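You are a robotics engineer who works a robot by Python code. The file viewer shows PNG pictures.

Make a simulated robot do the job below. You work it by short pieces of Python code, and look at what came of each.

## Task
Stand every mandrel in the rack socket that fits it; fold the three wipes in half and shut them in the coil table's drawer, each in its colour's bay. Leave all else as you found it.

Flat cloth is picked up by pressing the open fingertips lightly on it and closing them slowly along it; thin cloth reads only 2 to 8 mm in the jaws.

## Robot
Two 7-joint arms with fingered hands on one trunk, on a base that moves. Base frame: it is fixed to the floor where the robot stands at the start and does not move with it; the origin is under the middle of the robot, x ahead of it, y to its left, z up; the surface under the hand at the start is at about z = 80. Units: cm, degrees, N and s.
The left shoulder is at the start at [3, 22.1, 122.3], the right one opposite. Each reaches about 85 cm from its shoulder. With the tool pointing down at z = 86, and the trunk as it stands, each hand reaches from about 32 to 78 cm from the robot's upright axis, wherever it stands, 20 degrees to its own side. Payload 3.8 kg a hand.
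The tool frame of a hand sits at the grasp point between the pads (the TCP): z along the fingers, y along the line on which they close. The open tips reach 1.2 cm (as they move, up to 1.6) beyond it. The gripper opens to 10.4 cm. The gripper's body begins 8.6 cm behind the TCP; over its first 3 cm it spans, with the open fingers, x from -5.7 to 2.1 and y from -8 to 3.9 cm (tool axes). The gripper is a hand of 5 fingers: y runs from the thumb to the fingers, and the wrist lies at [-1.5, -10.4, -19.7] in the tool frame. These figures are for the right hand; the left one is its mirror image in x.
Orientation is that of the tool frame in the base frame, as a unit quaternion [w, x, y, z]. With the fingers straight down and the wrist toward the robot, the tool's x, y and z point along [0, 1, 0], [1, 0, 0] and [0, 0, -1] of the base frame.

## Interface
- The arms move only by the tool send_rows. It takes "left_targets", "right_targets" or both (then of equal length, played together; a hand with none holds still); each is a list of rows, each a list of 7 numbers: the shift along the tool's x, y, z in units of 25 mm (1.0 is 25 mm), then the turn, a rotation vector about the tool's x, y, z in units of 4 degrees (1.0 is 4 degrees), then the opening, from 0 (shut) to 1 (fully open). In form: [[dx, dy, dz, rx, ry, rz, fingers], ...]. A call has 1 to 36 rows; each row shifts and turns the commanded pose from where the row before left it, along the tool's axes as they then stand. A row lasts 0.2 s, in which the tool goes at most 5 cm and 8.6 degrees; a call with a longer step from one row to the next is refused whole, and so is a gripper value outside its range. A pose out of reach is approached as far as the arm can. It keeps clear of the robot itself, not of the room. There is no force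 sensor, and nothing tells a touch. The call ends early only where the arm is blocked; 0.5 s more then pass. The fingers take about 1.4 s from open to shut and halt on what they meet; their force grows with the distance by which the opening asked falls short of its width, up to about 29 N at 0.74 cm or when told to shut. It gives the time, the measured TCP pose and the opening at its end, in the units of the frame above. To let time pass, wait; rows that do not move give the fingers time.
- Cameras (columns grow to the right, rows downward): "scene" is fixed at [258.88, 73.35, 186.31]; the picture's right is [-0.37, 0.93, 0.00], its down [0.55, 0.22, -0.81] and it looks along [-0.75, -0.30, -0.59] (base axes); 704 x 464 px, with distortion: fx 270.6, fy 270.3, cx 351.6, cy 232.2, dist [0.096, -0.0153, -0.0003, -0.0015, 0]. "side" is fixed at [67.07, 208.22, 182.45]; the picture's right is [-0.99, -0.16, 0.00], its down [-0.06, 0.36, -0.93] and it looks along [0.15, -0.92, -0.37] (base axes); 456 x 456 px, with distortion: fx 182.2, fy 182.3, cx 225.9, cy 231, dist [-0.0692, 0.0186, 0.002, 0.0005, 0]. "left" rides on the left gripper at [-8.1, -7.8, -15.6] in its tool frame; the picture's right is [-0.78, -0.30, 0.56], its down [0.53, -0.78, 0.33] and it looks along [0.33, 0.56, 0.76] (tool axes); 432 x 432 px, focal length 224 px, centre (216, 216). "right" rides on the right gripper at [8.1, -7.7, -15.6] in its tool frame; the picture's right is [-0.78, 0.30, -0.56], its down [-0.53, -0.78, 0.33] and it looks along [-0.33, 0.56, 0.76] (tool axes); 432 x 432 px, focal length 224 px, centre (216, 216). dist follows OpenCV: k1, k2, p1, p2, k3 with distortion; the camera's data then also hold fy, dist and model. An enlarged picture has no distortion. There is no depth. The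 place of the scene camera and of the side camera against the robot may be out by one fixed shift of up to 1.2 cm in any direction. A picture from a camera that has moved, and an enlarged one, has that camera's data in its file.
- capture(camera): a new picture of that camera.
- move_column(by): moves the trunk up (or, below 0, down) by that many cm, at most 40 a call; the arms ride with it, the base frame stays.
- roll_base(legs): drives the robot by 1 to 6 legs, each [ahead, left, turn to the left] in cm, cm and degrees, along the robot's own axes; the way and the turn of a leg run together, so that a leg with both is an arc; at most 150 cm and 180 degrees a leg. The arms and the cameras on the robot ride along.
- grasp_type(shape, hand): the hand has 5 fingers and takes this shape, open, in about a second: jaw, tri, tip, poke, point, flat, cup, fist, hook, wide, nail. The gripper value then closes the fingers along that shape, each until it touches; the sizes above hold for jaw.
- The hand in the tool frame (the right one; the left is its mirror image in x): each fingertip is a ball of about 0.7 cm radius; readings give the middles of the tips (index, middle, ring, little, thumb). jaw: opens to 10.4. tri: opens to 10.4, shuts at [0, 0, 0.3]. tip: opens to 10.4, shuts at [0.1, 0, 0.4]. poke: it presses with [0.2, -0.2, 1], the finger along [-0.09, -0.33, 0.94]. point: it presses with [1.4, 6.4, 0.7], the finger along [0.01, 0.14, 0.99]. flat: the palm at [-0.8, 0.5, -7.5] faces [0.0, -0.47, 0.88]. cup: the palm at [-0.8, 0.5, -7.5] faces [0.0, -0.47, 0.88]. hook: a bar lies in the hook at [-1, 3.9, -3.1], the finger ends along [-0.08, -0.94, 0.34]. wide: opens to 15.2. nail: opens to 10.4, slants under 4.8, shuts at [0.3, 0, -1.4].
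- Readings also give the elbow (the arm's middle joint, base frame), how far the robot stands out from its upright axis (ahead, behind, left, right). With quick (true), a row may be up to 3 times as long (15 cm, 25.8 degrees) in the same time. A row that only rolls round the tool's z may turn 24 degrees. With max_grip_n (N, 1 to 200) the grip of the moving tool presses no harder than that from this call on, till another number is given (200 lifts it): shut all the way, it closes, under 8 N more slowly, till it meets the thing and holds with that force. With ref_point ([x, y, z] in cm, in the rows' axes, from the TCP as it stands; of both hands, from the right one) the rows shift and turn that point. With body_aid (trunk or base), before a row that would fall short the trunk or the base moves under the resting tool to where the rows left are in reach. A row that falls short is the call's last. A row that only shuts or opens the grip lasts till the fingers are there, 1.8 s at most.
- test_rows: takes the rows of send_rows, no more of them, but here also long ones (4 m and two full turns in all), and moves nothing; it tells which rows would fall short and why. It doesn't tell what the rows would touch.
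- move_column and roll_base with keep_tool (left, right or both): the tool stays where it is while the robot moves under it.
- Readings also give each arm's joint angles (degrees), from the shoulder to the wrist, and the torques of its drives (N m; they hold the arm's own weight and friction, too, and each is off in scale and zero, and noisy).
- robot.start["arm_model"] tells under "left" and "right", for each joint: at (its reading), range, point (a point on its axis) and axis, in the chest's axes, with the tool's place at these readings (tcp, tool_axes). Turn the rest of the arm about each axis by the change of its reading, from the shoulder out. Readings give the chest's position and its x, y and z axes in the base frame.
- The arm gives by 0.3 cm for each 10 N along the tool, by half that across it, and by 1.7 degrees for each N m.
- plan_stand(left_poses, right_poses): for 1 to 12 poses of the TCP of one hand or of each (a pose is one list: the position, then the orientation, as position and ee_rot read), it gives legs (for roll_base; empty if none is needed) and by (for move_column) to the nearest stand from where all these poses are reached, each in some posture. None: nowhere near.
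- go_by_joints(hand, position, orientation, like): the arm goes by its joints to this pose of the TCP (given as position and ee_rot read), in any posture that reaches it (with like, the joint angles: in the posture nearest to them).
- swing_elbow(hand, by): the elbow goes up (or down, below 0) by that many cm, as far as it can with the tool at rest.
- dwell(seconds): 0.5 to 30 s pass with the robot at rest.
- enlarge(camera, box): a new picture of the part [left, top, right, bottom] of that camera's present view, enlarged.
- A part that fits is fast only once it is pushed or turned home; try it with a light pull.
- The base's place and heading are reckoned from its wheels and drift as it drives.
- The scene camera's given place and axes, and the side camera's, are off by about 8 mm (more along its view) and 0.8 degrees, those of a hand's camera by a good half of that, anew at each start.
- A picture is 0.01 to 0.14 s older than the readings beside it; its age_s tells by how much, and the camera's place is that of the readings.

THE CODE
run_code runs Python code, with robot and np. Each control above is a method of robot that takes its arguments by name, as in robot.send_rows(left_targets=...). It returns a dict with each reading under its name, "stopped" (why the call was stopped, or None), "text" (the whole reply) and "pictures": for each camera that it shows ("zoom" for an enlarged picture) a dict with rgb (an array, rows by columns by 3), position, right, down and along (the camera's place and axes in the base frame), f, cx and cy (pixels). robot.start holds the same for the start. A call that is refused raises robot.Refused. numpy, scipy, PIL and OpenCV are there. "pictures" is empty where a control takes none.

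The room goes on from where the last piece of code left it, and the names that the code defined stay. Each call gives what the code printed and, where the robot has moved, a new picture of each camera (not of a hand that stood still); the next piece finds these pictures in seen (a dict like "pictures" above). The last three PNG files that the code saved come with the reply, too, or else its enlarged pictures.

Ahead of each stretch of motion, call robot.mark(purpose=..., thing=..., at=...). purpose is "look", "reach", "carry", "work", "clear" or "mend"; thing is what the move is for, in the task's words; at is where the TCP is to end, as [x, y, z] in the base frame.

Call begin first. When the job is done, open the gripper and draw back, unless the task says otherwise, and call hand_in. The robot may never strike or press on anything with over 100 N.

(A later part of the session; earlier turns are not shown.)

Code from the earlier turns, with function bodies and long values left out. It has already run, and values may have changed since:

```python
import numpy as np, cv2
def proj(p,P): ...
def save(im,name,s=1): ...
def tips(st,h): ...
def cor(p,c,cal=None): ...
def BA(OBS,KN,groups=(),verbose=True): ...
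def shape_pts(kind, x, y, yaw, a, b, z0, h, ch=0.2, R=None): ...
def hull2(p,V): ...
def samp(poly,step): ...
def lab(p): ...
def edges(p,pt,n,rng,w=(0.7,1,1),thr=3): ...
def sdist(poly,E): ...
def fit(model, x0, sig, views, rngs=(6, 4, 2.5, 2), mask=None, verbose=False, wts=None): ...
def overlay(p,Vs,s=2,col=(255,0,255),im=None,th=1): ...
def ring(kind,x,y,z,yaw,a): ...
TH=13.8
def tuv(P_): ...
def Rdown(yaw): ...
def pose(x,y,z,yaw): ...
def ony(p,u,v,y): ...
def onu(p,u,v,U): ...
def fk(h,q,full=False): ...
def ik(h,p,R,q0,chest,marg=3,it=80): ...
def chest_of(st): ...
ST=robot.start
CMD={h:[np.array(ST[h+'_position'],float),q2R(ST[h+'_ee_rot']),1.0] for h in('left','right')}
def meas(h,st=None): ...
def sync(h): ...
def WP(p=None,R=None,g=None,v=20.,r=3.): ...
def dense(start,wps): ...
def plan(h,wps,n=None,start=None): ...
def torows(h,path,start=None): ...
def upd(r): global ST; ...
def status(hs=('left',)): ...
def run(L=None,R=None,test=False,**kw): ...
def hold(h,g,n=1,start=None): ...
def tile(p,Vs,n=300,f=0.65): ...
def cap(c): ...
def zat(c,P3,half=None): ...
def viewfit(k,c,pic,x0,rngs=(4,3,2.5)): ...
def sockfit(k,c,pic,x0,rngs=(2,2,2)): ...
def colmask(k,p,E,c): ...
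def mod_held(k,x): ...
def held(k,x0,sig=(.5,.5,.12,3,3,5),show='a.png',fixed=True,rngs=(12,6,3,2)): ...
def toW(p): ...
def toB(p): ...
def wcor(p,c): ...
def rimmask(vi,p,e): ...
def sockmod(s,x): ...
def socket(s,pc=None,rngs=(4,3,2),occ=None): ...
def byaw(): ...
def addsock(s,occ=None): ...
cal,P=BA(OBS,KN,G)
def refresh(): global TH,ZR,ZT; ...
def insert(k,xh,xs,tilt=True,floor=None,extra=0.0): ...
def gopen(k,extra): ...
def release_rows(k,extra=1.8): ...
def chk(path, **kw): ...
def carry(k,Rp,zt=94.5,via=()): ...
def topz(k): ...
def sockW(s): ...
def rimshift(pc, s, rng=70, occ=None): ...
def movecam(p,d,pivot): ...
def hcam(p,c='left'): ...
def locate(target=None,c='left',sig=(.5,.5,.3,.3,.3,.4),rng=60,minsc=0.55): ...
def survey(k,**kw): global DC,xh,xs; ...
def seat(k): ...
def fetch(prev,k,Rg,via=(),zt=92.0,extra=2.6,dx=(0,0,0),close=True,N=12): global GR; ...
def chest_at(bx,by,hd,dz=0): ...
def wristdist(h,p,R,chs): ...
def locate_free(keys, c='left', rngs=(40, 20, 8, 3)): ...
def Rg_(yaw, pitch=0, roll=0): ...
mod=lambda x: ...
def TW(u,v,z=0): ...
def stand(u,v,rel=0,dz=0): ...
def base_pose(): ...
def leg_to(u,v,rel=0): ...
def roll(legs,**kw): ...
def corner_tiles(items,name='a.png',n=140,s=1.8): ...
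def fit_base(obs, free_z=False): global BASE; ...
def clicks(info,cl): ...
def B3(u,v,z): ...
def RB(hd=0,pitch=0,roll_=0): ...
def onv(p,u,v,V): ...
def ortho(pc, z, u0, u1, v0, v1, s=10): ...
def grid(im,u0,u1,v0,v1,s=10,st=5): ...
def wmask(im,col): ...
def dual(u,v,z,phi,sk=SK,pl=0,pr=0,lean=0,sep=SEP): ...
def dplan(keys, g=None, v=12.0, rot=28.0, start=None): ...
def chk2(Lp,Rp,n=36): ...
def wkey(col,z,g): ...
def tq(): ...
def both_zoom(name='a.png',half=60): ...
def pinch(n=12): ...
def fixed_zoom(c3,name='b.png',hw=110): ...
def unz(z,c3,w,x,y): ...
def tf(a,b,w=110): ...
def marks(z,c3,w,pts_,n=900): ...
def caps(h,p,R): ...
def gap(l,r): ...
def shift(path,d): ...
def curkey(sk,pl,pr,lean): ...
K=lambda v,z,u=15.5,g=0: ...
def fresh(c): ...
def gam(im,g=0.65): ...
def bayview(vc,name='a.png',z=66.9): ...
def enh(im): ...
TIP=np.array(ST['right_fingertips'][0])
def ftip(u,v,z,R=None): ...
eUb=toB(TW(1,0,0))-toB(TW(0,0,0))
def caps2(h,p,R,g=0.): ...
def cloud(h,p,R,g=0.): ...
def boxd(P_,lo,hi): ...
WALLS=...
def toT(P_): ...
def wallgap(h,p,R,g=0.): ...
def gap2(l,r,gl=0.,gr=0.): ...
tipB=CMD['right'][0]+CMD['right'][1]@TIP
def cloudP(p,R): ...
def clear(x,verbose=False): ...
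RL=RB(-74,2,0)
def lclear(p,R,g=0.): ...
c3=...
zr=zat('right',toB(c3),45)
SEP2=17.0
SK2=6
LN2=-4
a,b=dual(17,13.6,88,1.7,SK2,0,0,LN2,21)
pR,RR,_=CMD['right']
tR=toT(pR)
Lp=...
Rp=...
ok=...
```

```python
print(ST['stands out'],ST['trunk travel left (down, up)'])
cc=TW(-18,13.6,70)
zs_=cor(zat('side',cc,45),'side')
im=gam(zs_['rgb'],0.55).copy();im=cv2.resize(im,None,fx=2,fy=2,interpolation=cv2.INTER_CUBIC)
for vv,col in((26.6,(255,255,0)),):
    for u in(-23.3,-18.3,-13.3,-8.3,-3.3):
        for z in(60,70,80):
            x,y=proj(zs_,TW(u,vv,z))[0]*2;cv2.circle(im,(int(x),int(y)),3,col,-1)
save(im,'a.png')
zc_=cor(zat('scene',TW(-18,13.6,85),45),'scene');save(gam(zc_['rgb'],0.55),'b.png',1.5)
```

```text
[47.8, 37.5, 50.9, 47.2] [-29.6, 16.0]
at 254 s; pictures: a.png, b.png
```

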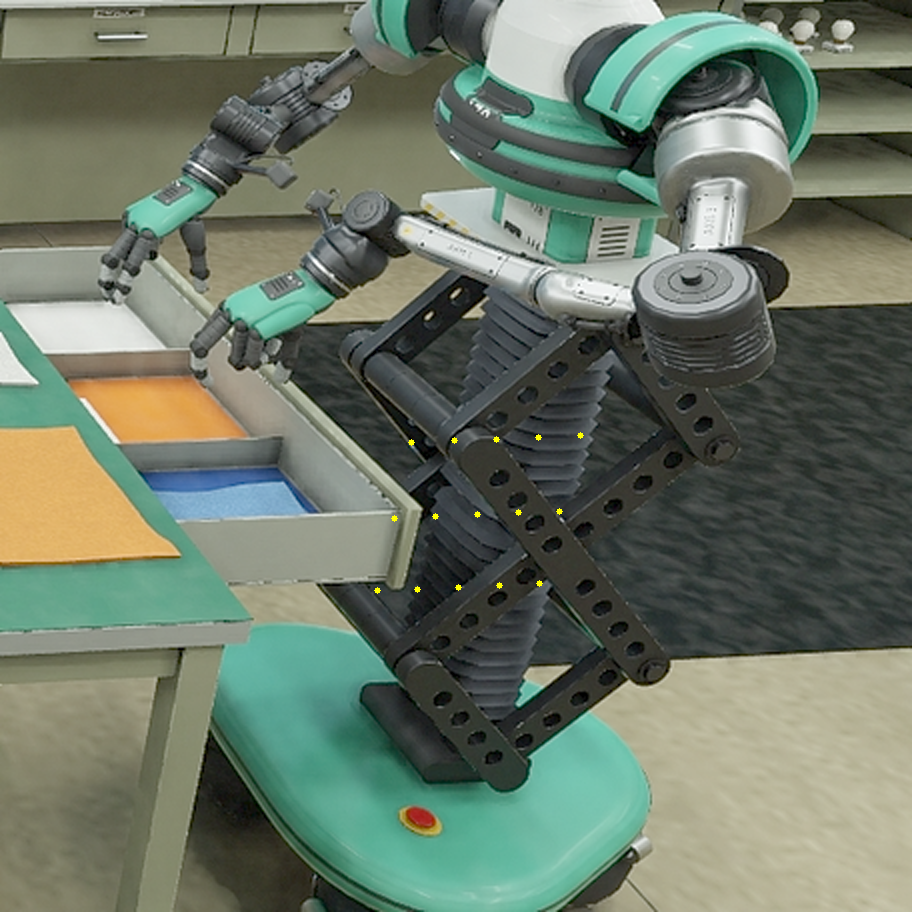

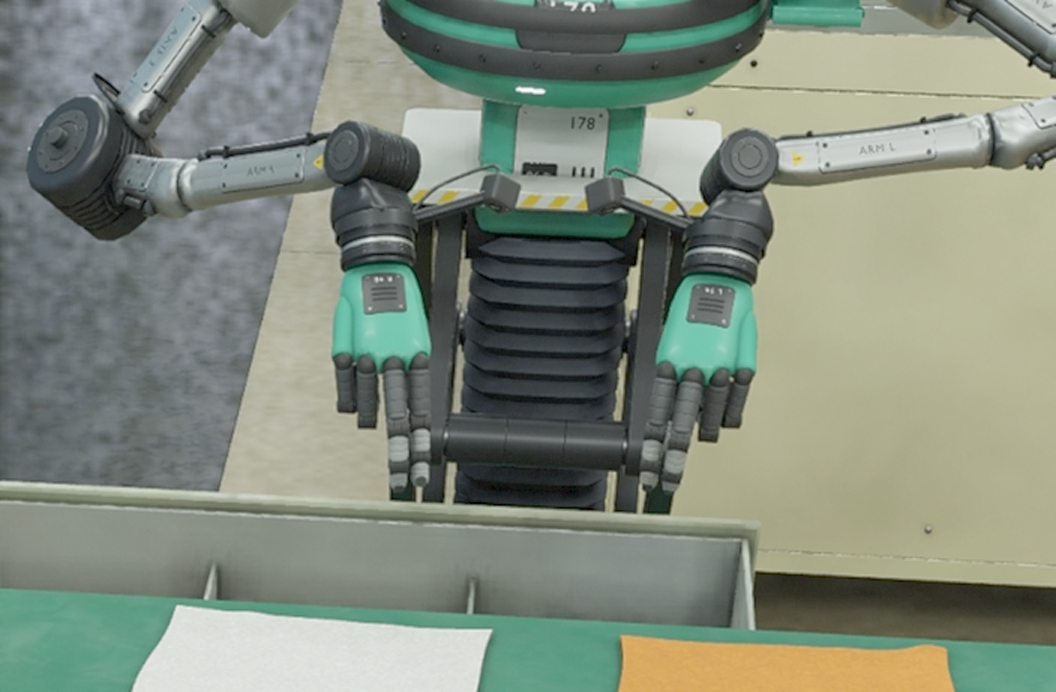

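```python
print({k:np.round(tuv(v),2) for k,v in P.items() if k[:2] in('or','wh')})
lg=leg_to(-23.3,33.4,0);print(lg)
robot.mark(purpose='reach',thing='orange wipe',at=[float(x) for x in B3(17,44,88)])
roll([lg]);status(('left','right'))
items=[('left',k,P[k]) for k in P if k[:2]=='or']+[('right',k,P[k]) for k in P if k[:2]=='or']
vis=[]
for c,k,p3 in items:
    uv=proj(fresh(c),p3)[0];print(c,k,uv.round())
    if 5<uv[0]<427 and 5<uv[1]<427: vis.append((c,k,p3))
info=corner_tiles(vis,'a.png',n=120,s=1.6);print([(i[0],i[1]) for i in info])
```

```text
{'or_fl': array([57.92, 46.7 , 80.39]), 'or_fr': array([58.86, 21.99, 80.36]), 'or_nl': array([32.86, 46.13, 80.39]), 'or_nr': array([33.69, 21.46, 80.38]), 'orangeSBot': array([ 72.21, -15.43,  79.86]), 'orangeSTop': array([ 72.34, -15.41,  86.9 ]), 'wh_fl': array([58.99,  9.66, 80.38]), 'wh_fr': array([ 57.77, -15.07,  80.37]), 'wh_nl': array([34.  , 11.2 , 80.37]), 'wh_nr': array([ 32.64, -13.56,  80.37]), 'whiteCBot': array([ 66.76, -20.01,  79.86]), 'whiteCTop': array([ 66.8 , -19.99,  86.88]), 'whiteSBot': array([84.53, 29.77, 79.83]), 'whiteSTop': array([84.52, 29.76, 86.89])}
[-0.07784763205248879, 19.815696277246126, 0.20434115489213056]
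base [-23.05  33.65   0.  ] 0.09565884510786837 None
left p [ 5.87 46.75 88.26] err [-0.45 -0.2   0.26] rot err [-0.24  0.13 -0.26] w 6.98 q [60.8, 56.5, -85.1, 131.1, 25.8, -71.3, 79.9]
right p [11.1  26.39 88.11] err [-0.69 -0.28  0.11] rot err [-0.12 -0.02 -0.07] w 9.64 q [16.3, 41.1, -38.3, 130.3, 17.6, -78.9, 47.0]
t 256.0 stopped None base [-30.1, 27.46, 13.2] chest [-31.34, 27.49, 122.39]
left or_fl [158. 113.]
left or_fr [248.  25.]
left or_nl [195. 187.]
left or_nr [336.  70.]
left orangeSBot [ 378. -140.]
left orangeSTop [ 380. -207.]
right or_fl [189.  28.]
right or_fr [278. 114.]
right or_nl [102.  71.]
right or_nr [241. 186.]
right orangeSBot [378. 186.]
right orangeSTop [406. 174.]
[('left', 'or_fl'), ('left', 'or_fr'), ('left', 'or_nl'), ('left', 'or_nr'), ('right', 'or_fl'), ('right', 'or_fr'), ('right', 'or_nl'), ('right', 'or_nr'), ('right', 'orangeSBot'), ('right', 'orangeSTop')]
at 259 s; pictures: scene, right, left, side, a.png
```

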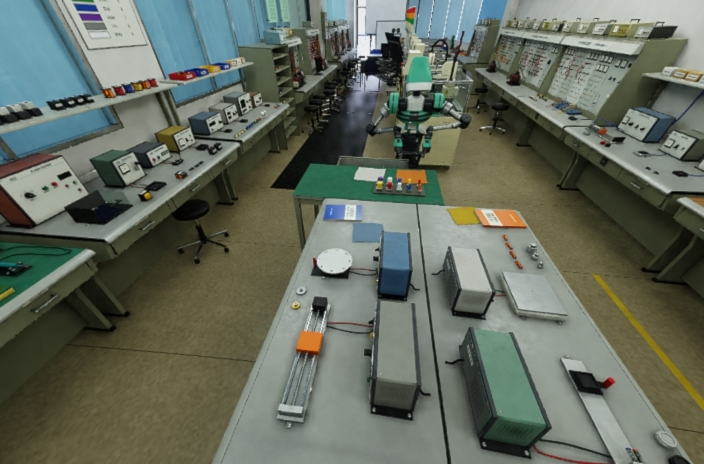

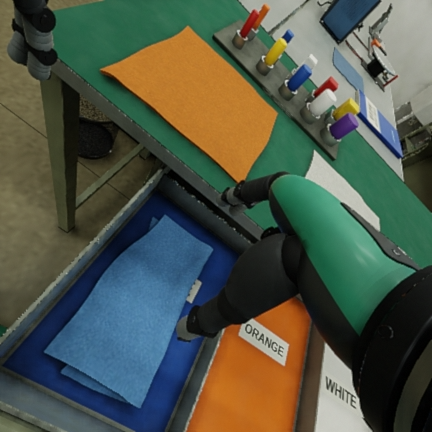

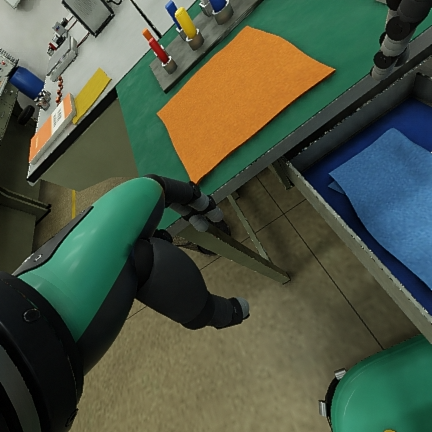

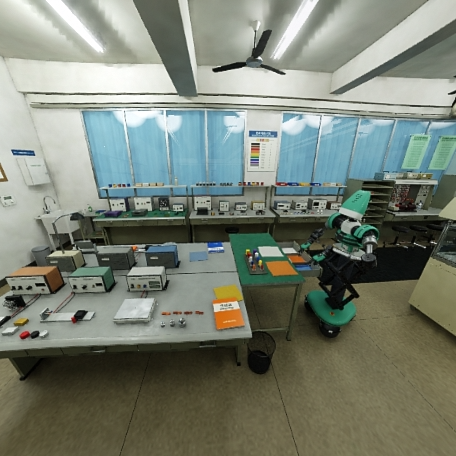

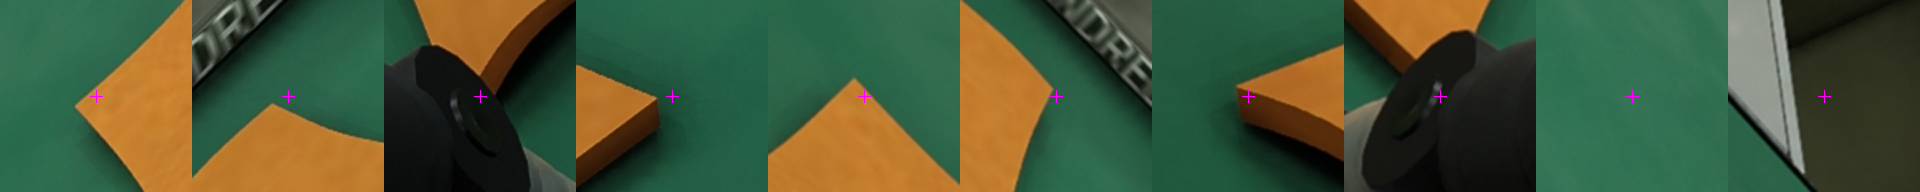

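```python
obs=clicks(info,[(75,106),(272,103),None,(657,98),(854,78),(1053,89),(1237,86),None,None,None])
fit_base(obs)
b_,h_=base_pose();print(tuv(toW(b_)),h_+byaw()-TH)
box=(29,63,17,51)
T=[]
for c in('left','right'):
    T.append(grid(ortho(hcam(zat(c,B3(45,34,80.4),110),c),80.38,*box,s=22),*box,s=22,st=2))
save(np.hstack(T),'a.png')
def outline(im,box,s,mask):
    m=mask(im.astype(float));return m
for im in T:
    f=im.astype(float);m=(f[...,0]>1.5*f[...,2])&(f[...,0]>f[...,1]*1.15)&(f[...,0]>140)
    for v in (45,42,38,34,30,25.5,23):
        col=m[:,int((box[3]-v)*22)];idx=np.where(col[40:])[0]+40
        print(v,round(box[1]-idx.max()/22,2),round(box[1]-idx.min()/22,2),round(box[1]-(idx.max()+idx.min())/44,2),end=' | ')
    row=m[int((box[1]-46.3)*22)];idx=np.where(row[40:])[0]+40;print('\nv range',box[3]-idx.min()/22,box[3]-idx.max()/22)
```

```text
drift [-0.3   0.    0.11] res px [ 7.4 -0.9  0.7  1.5 -1.4  1.5 -0.7  4.2 -2.8 -3.   1.2  1.1]
[-23.13  33.82   0.  ] -0.2289361950575941
45 33.59 58.18 45.89 | 42 33.73 58.55 46.14 | 38 34.0 58.95 46.48 | 34 33.91 59.32 46.61 | 30 34.09 59.32 46.7 | 25.5 34.05 58.73 46.39 | 23 33.82 59.0 46.41 | 
v range 46.45454545454545 21.09090909090909
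45 33.64 58.09 45.86 | 42 33.77 58.45 46.11 | 38 34.09 58.77 46.43 | 34 33.95 59.18 46.57 | 30 34.18 59.23 46.7 | 25.5 34.18 58.64 46.41 | 23 33.95 58.91 46.43 | 
v range 46.22727272727273 20.954545454545453
at 261 s; pictures: a.png
```

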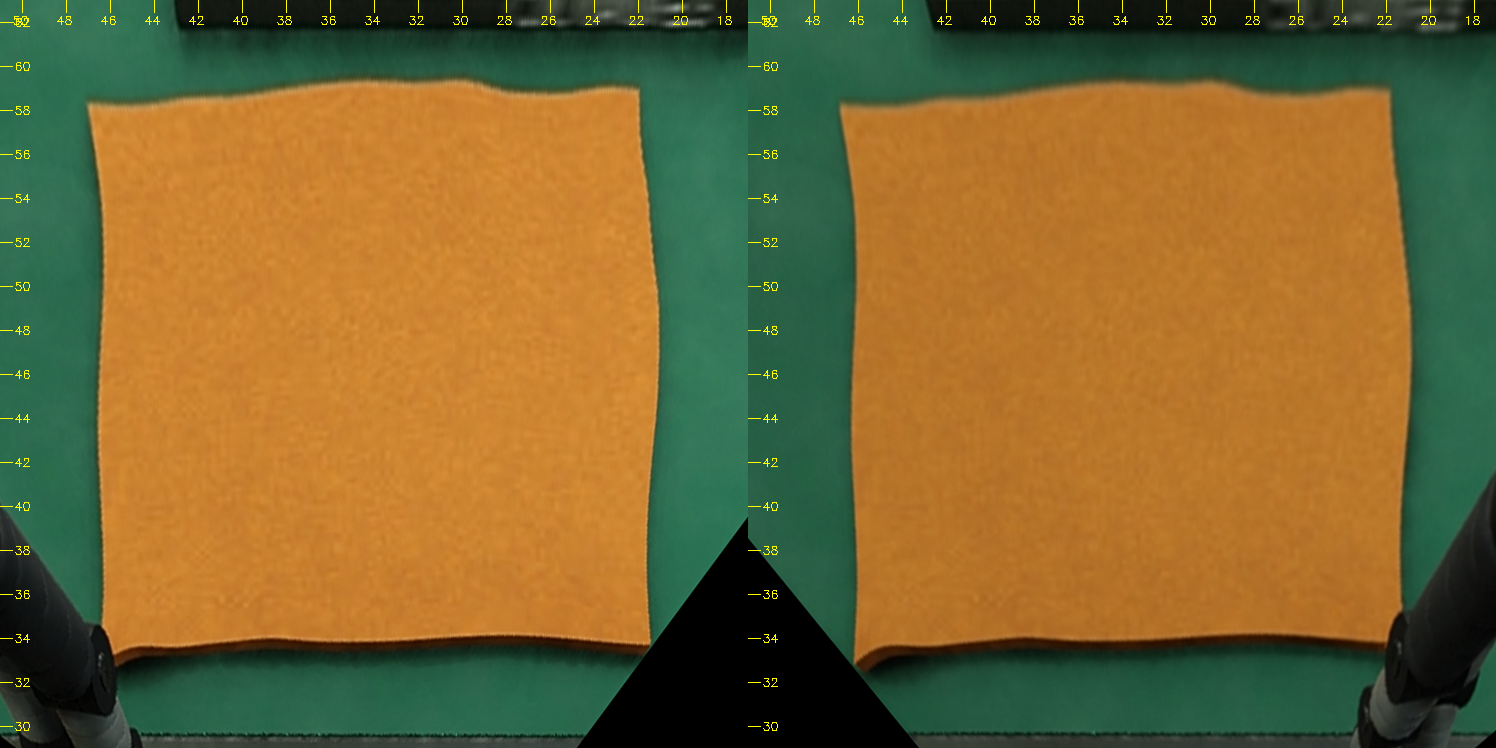

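```python
uL,uR,vc=46.35,46.8,33.7
phi0=np.degrees(np.arctan2(uR-uL,SEP2));uc=(uL+uR)/2;print(phi0)
G0=0.68
offL=meas('left')[0]-CMD['left'][0];offR=meas('right')[0]-CMD['right'][0];print(offL,offR)
a,b=dual(uc,vc,81.0,phi0,7,0,0,-4,SEP2)
chs=(np.array(ST['chest position']),np.array(ST['chest axes']).T)
print(wristdist('left',a[0],a[1],chs),wristdist('right',b[0],b[1],chs))
```

```text
1.5162989004032412
[-0.45 -0.2   0.26] [-0.69 -0.28  0.11]
61.34078486588853 61.95857030552749
at 261 s; pictures: none, as the robot has not moved
```

```python
sync('left');sync('right')
def appr(uc,vc,phi0,g=G0,zend=82.6):
    a,b=dual(uc,vc,zend,phi0,7,0,0,-4,SEP2)
    a1,b1=dual(uc-3,vc,87.5,phi0,7,0,0,-4,SEP2+0.6)
    Lp=plan('left',[WP(a1[0],a1[1],g,v=22,r=4),WP(a[0],a[1],g,v=10)])
    Rp=plan('right',[WP(b1[0],b1[1],g,v=22,r=4),WP(b[0],b[1],g,v=10)],n=len(Lp))
    return Lp,Rp
Lp,Rp=appr(uc,vc,phi0)
print([round(gap(l,r),1) for l,r in zip(Lp,Rp)])
print(chk2(Lp+[(a[0],a[1],G0)],Rp+[(b[0],b[1],G0)]))
a2,b2=dual(uc+0.5,vc,81.0,phi0,7,0,0,-4,SEP2)
print(chk2(Lp+[(a2[0],a2[1],G0)],Rp+[(b2[0],b2[1],G0)]))
```

```text
[np.float64(4.8), np.float64(4.5), np.float64(4.1), np.float64(3.6), np.float64(3.1), np.float64(2.6), np.float64(2.1), np.float64(1.7), np.float64(1.4), np.float64(1.2), np.float64(1.1)]
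True
True
at 263 s; pictures: scene, side
```

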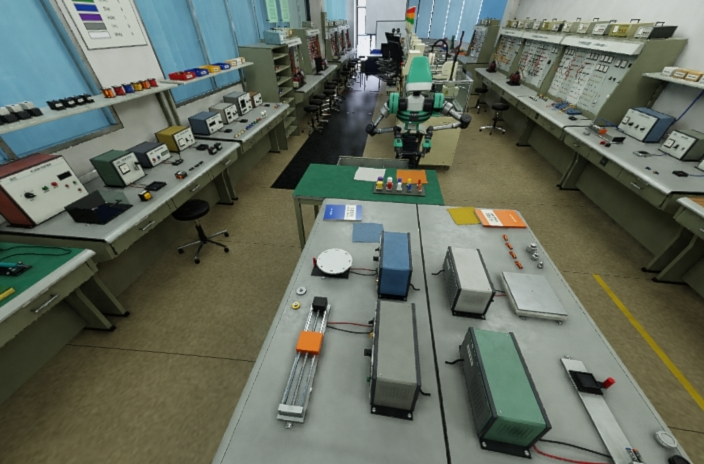

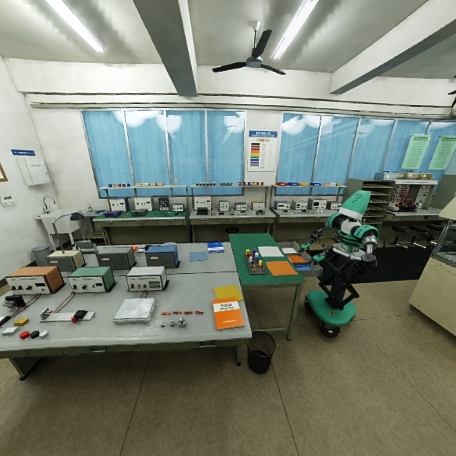

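```python
robot.mark(purpose='reach',thing='orange wipe',at=[float(x) for x in a[0]])
run(Lp,Rp);status(('left','right'))
for h in('left','right'): print(h,toT(tips(ST,h))[[0,1,4]].round(2))
print(tq())
def tv(box,z=80.38,name='a.png',s=22):
    save(np.hstack([grid(gam(ortho(fresh(c),z,*box,s=s),0.9),*box,s=s,st=2) for c in('left','right')]),name)
tv((29,63,17,51))
```

```text
left p [35.75 51.75 82.6 ] err [ 0.22  0.   -0.  ] rot err [0.18 0.05 0.17] w 6.99 q [70.9, 9.0, -78.6, 35.1, 55.7, -40.7, 30.8]
right p [39.9  35.26 82.46] err [-0.02 -0.06 -0.14] rot err [0.18 0.16 0.07] w 7.24 q [62.7, 1.2, -39.6, 29.2, 31.4, -45.2, 10.9]
t 266.6 stopped None base [-30.09, 27.42, 13.2] chest [-31.23, 27.2, 122.4]
left [[50.76 40.81 82.3 ]
 [50.84 42.7  82.15]
 [42.28 42.62 82.26]]
right [[50.75 26.72 82.01]
 [51.08 24.83 81.94]
 [42.4  24.51 82.17]]
(array([19.19,  0.31,  4.18,  0.97, -0.05,  0.86, -0.07]), array([19.59, -0.33,  4.33,  6.37, -0.05,  0.75, -0.22]))
at 267 s; pictures: scene, right, left, side, a.png
```

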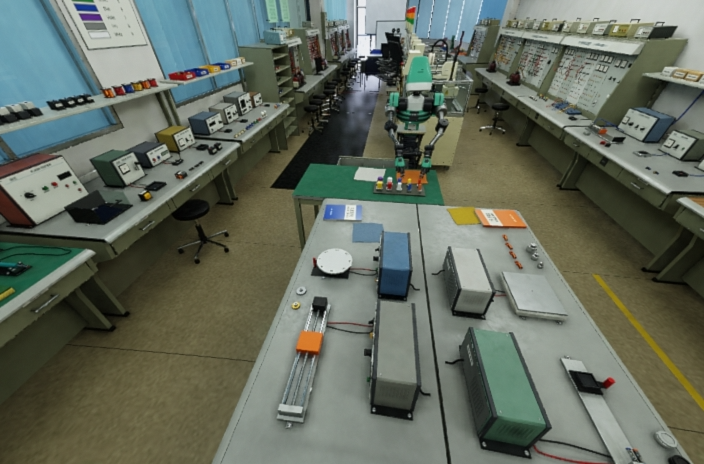

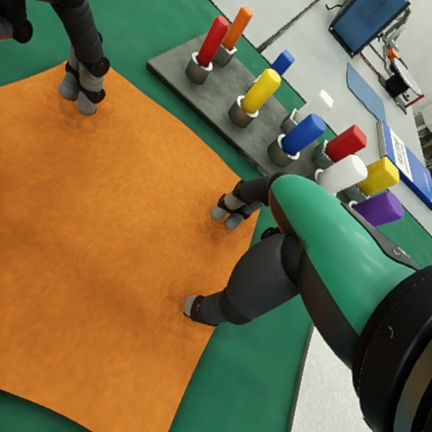

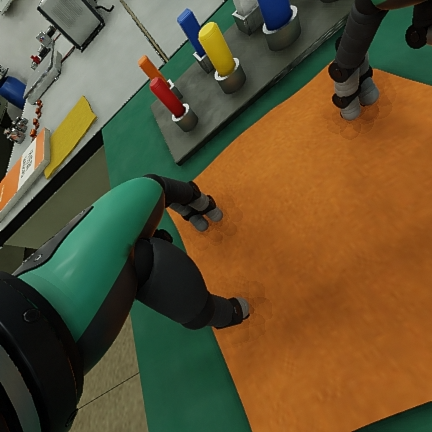

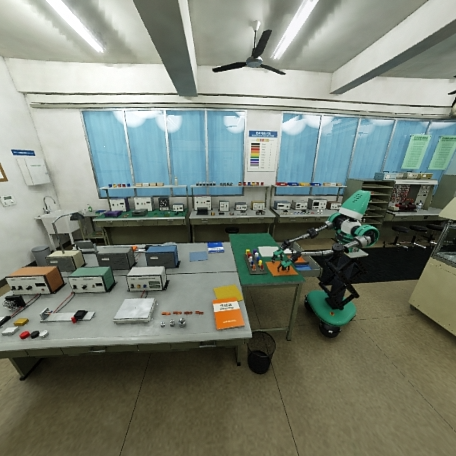

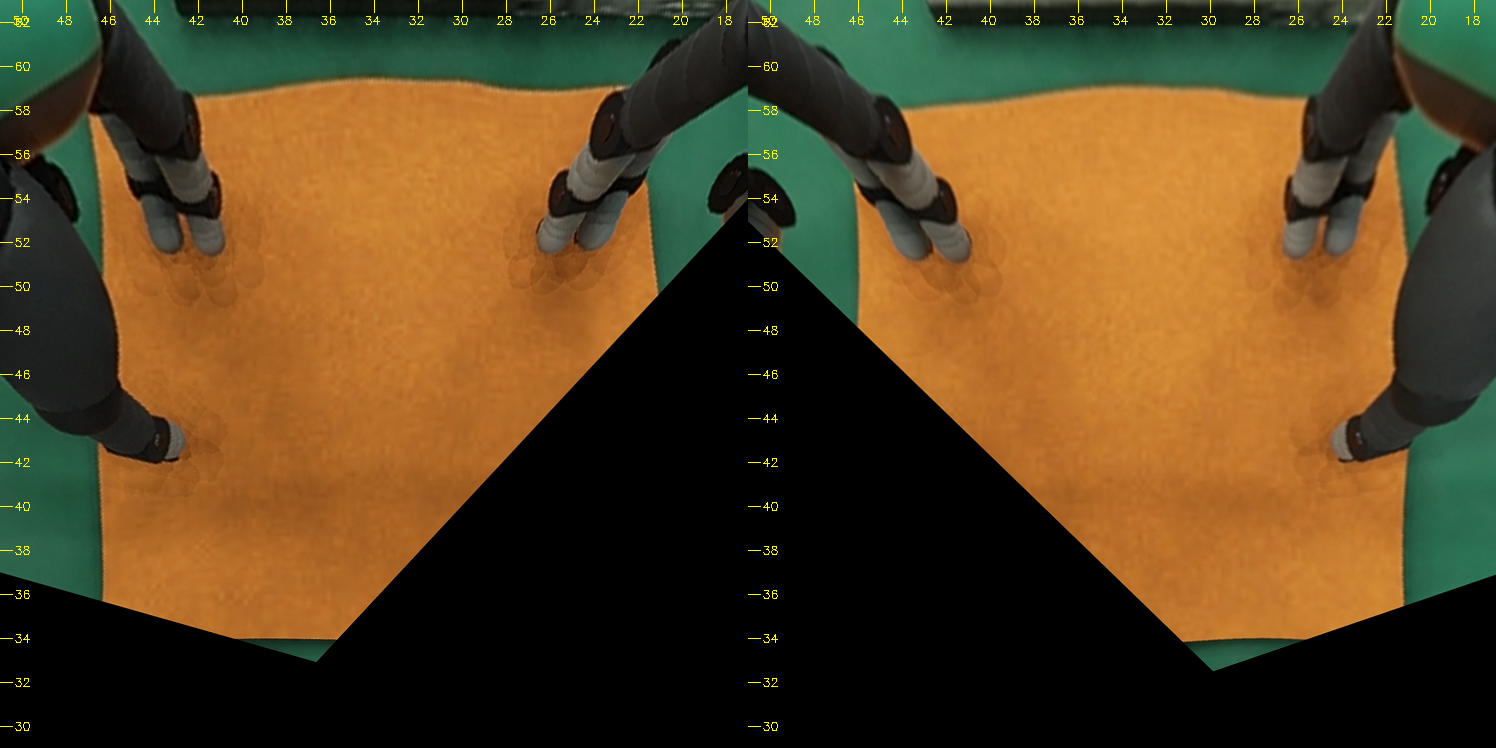

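```python
aL=a[0]-0.2*eUb;bR=b[0]+[0,0,0.08]
robot.mark(purpose='work',thing='orange wipe',at=[float(x) for x in aL])
Lp=plan('left',[WP(aL,a[1],G0,v=4)],n=3);Rp=plan('right',[WP(bR,b[1],G0,v=4)],n=3)
gs=[G0]+list(np.linspace(G0,0.34,7)[1:])
run(Lp+[(aL,a[1],float(g)) for g in gs],Rp+[(bR,b[1],float(g)) for g in gs],max_grip_n=15)
status(('left','right'))
for h in('left','right'): print(h,toT(tips(ST,h))[[0,1,4]].round(2),ST[h+'_fingertips'])
print(tq())
tv((29,63,17,51))
def edges_fixed(box=(29,63,17,51),name='b.png',cen=(46,34)):
    save(np.hstack([grid(ortho(cor(zat(c,TW(*cen,80.4)),c),80.38,*box,s=22),*box,s=22,st=2) for c in('side','scene')]),name)
edges_fixed()
```

```text
left p [35.63 51.7  81.36] err [ 0.29 -0.    0.36] rot err [ 0.3  -0.51  0.03] w 2.91 q [69.7, 8.0, -78.4, 33.2, 55.0, -38.5, 30.4]
right p [40.18 35.32 81.3 ] err [ 0.26 -0.    0.22] rot err [ 0.34 -0.22  0.15] w 2.41 q [64.7, -1.6, -38.8, 21.4, 32.6, -40.6, 7.9]
t 270.8 stopped None base [-30.09, 27.42, 13.2] chest [-31.27, 27.19, 122.4]
left [[48.2  41.1  81.18]
 [48.91 42.7  81.06]
 [44.89 42.26 81.3 ]] [[-0.84, 1.85, 0.25], [0.82, 2.41, 0.27], [2.46, -0.69, -6.27], [3.53, -0.55, -6.87], [-0.01, -1.55, 0.05]]
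right [[48.67 26.3  81.11]
 [48.92 24.62 80.97]
 [45.94 25.09 81.31]] [[0.88, 1.77, 0.27], [-0.82, 1.76, 0.28], [-2.39, -0.64, -6.12], [-3.59, -0.84, -6.82], [0.12, -1.11, -0.01]]
(array([13.11,  0.64,  2.  ,  0.23,  0.28, -0.61, -0.05]), array([16.34, -0.31,  2.85,  4.88, -0.06, -0.34, -0.16]))
at 271 s; pictures: scene, right, left, side, a.png, b.png
```

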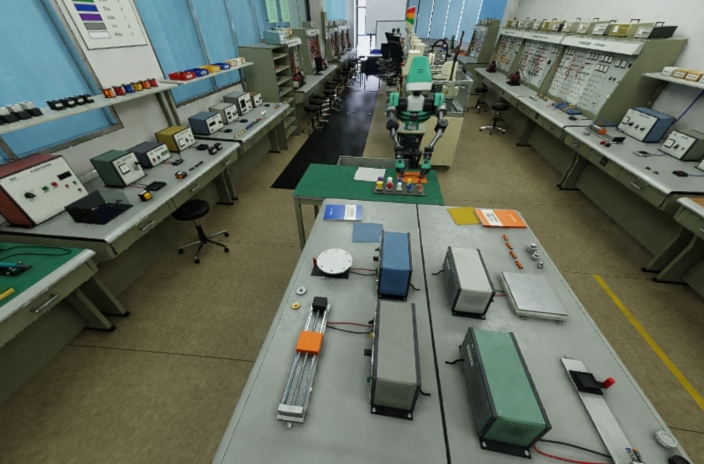

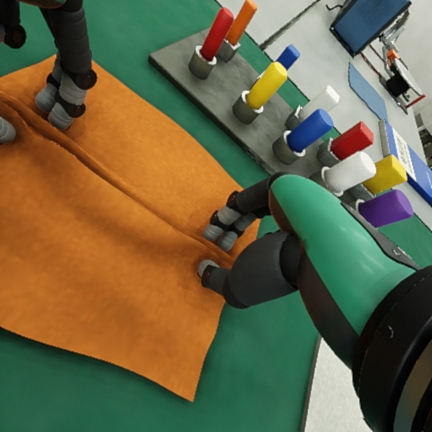

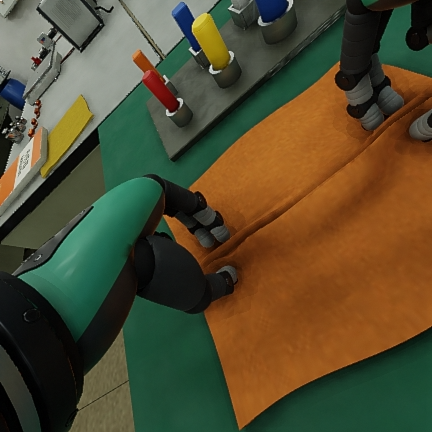

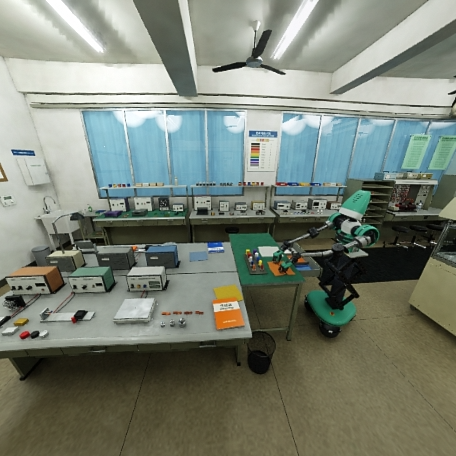

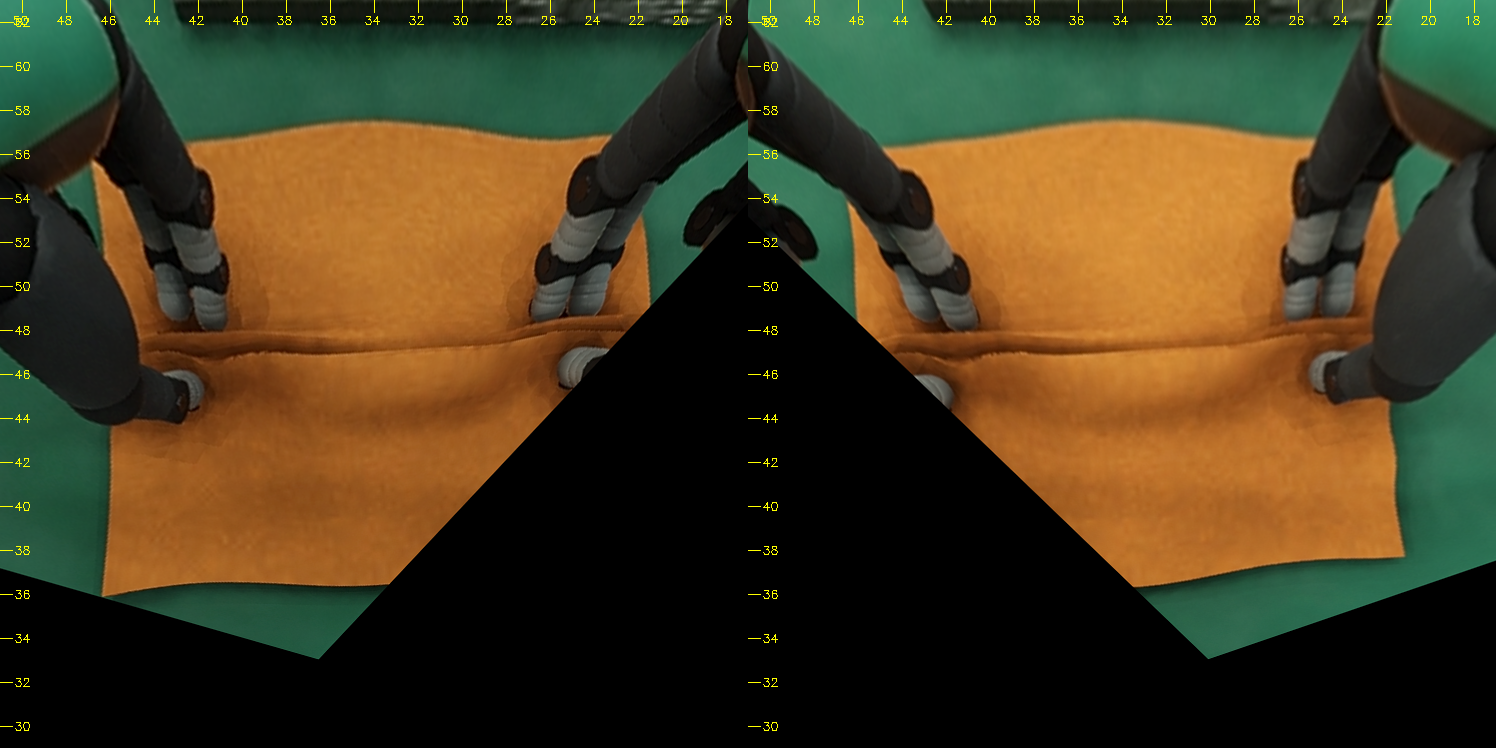

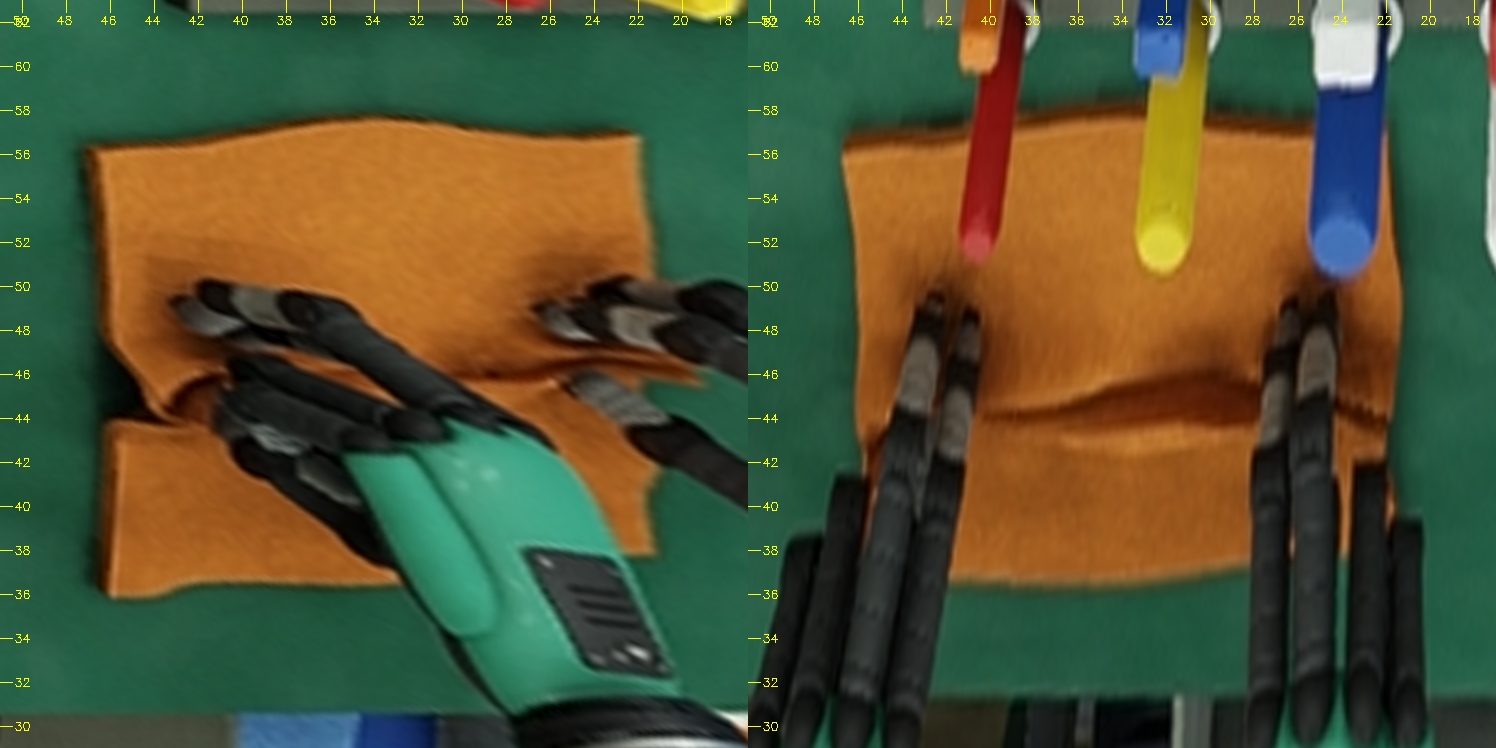

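```python
fixed_zoom(TW(46,38,81.5),'b.png',55)
save(np.hstack([gam(zat('left',meas('right')[0]+[0,0,1],50)['rgb'],0.8),gam(zat('right',meas('left')[0]+[0,0,1],50)['rgb'],0.8)]),'a.png',1.8)
save(np.hstack([gam(zat('left',meas('left')[0],50)['rgb'],0.8),gam(zat('right',meas('right')[0],50)['rgb'],0.8)]),'c.png',1.8)
```

```text
at 271 s; pictures: b.png, a.png, c.png
```

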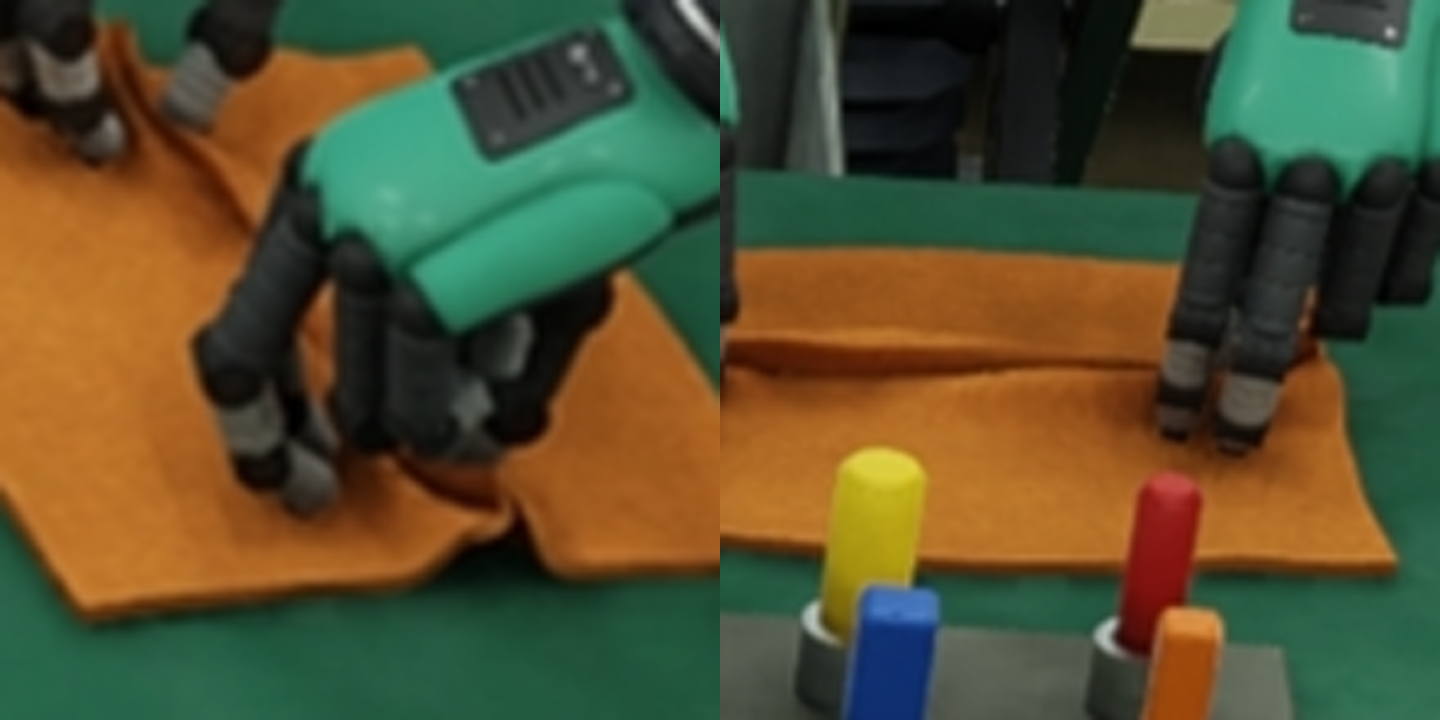

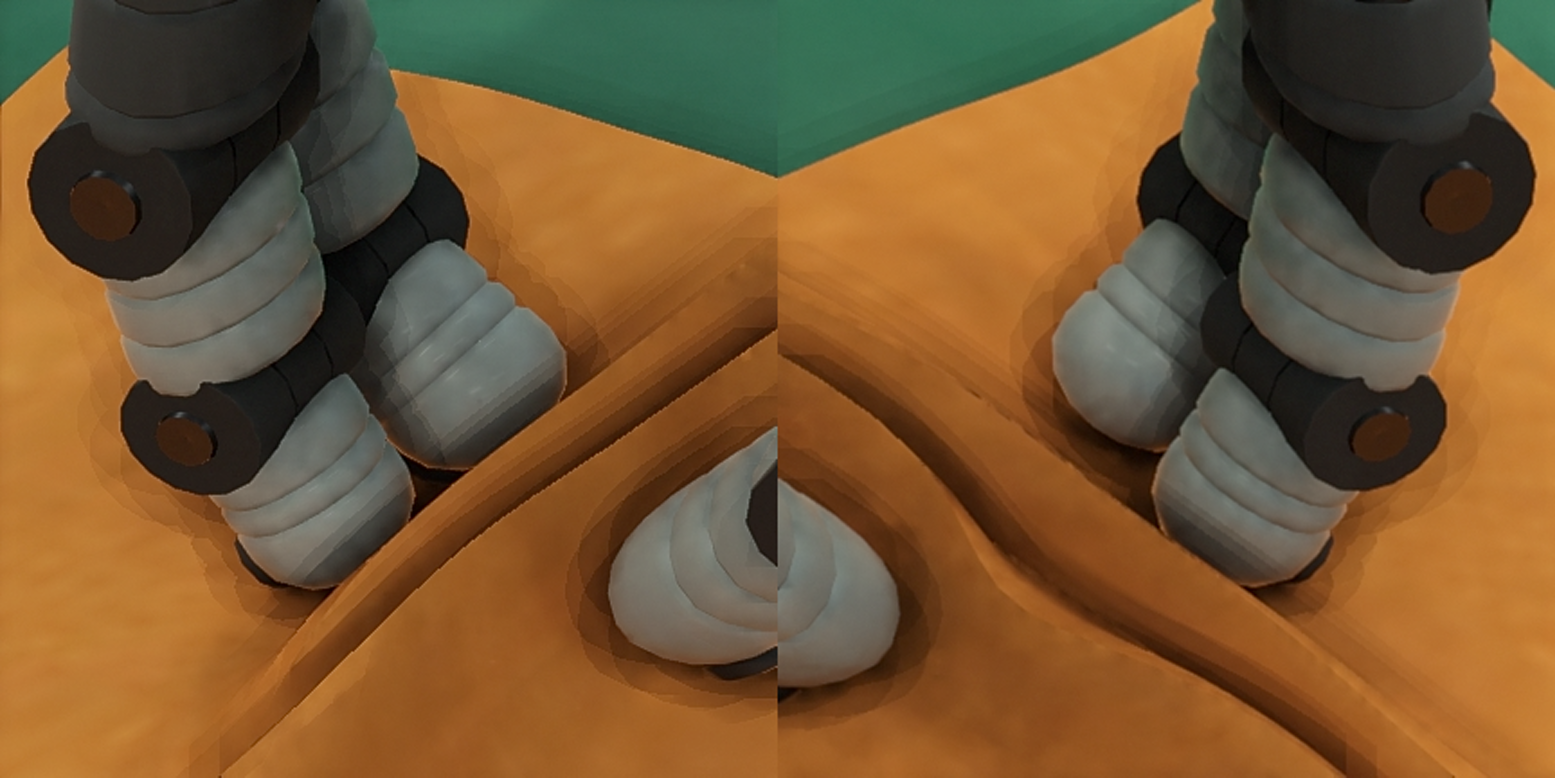

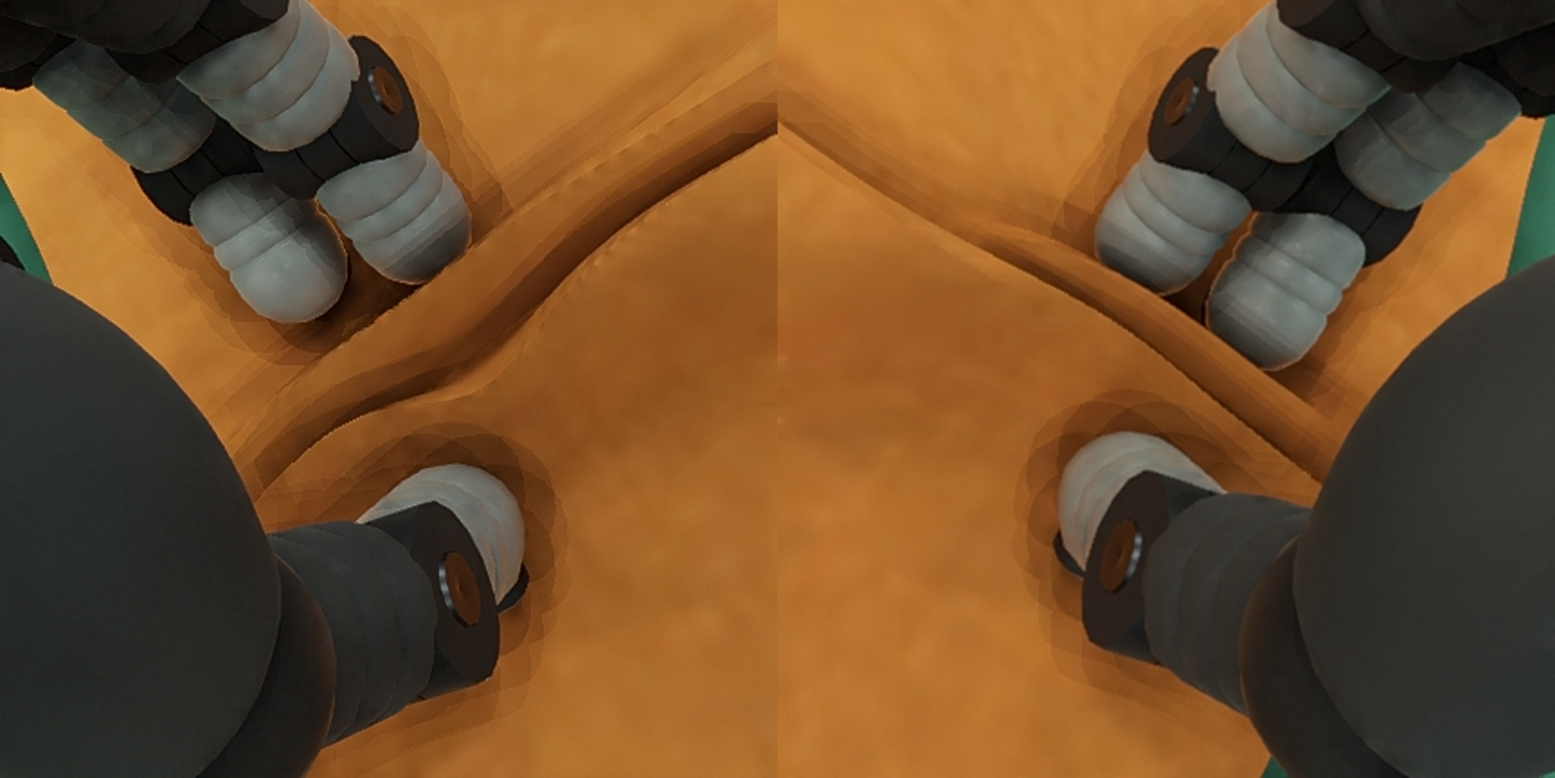

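```python
robot.mark(purpose='mend',thing='orange wipe',at=[float(x) for x in aL+[0,0,1.2]])
up=np.array([0,0,1.])
gs=list(np.linspace(0.34,0.74,7)[1:])+[0.74]
Lq=[(aL+0.1*up,a[1],float(g)) for g in gs];Rq=[(bR+0.03*up,b[1],float(g)) for g in gs]
run(Lq,Rq)
status(('left','right'))
for h in('left','right'): print(h,toT(tips(ST,h))[[0,1,4]].round(2))
tv((29,63,17,51));edges_fixed()
```

```text
left p [35.32 51.55 81.49] err [-0.02 -0.15  0.39] rot err [-0.05 -0.21  0.18] w 6.83 q [69.7, 8.3, -78.5, 33.9, 55.0, -39.1, 30.8]
right p [40.05 35.51 81.49] err [0.13 0.19 0.38] rot err [ 0.17 -0.25  0.06] w 7.03 q [64.2, -1.1, -39.0, 22.7, 32.3, -41.4, 8.5]
t 275.9 stopped None base [-30.08, 27.42, 13.2] chest [-31.32, 27.17, 122.52]
left [[49.68 40.9  81.15]
 [50.23 42.52 81.05]
 [42.44 42.41 81.12]]
right [[50.45 26.78 81.04]
 [51.06 25.15 81.09]
 [43.21 24.88 81.08]]
at 277 s; pictures: scene, right, left, side, a.png, b.png
```

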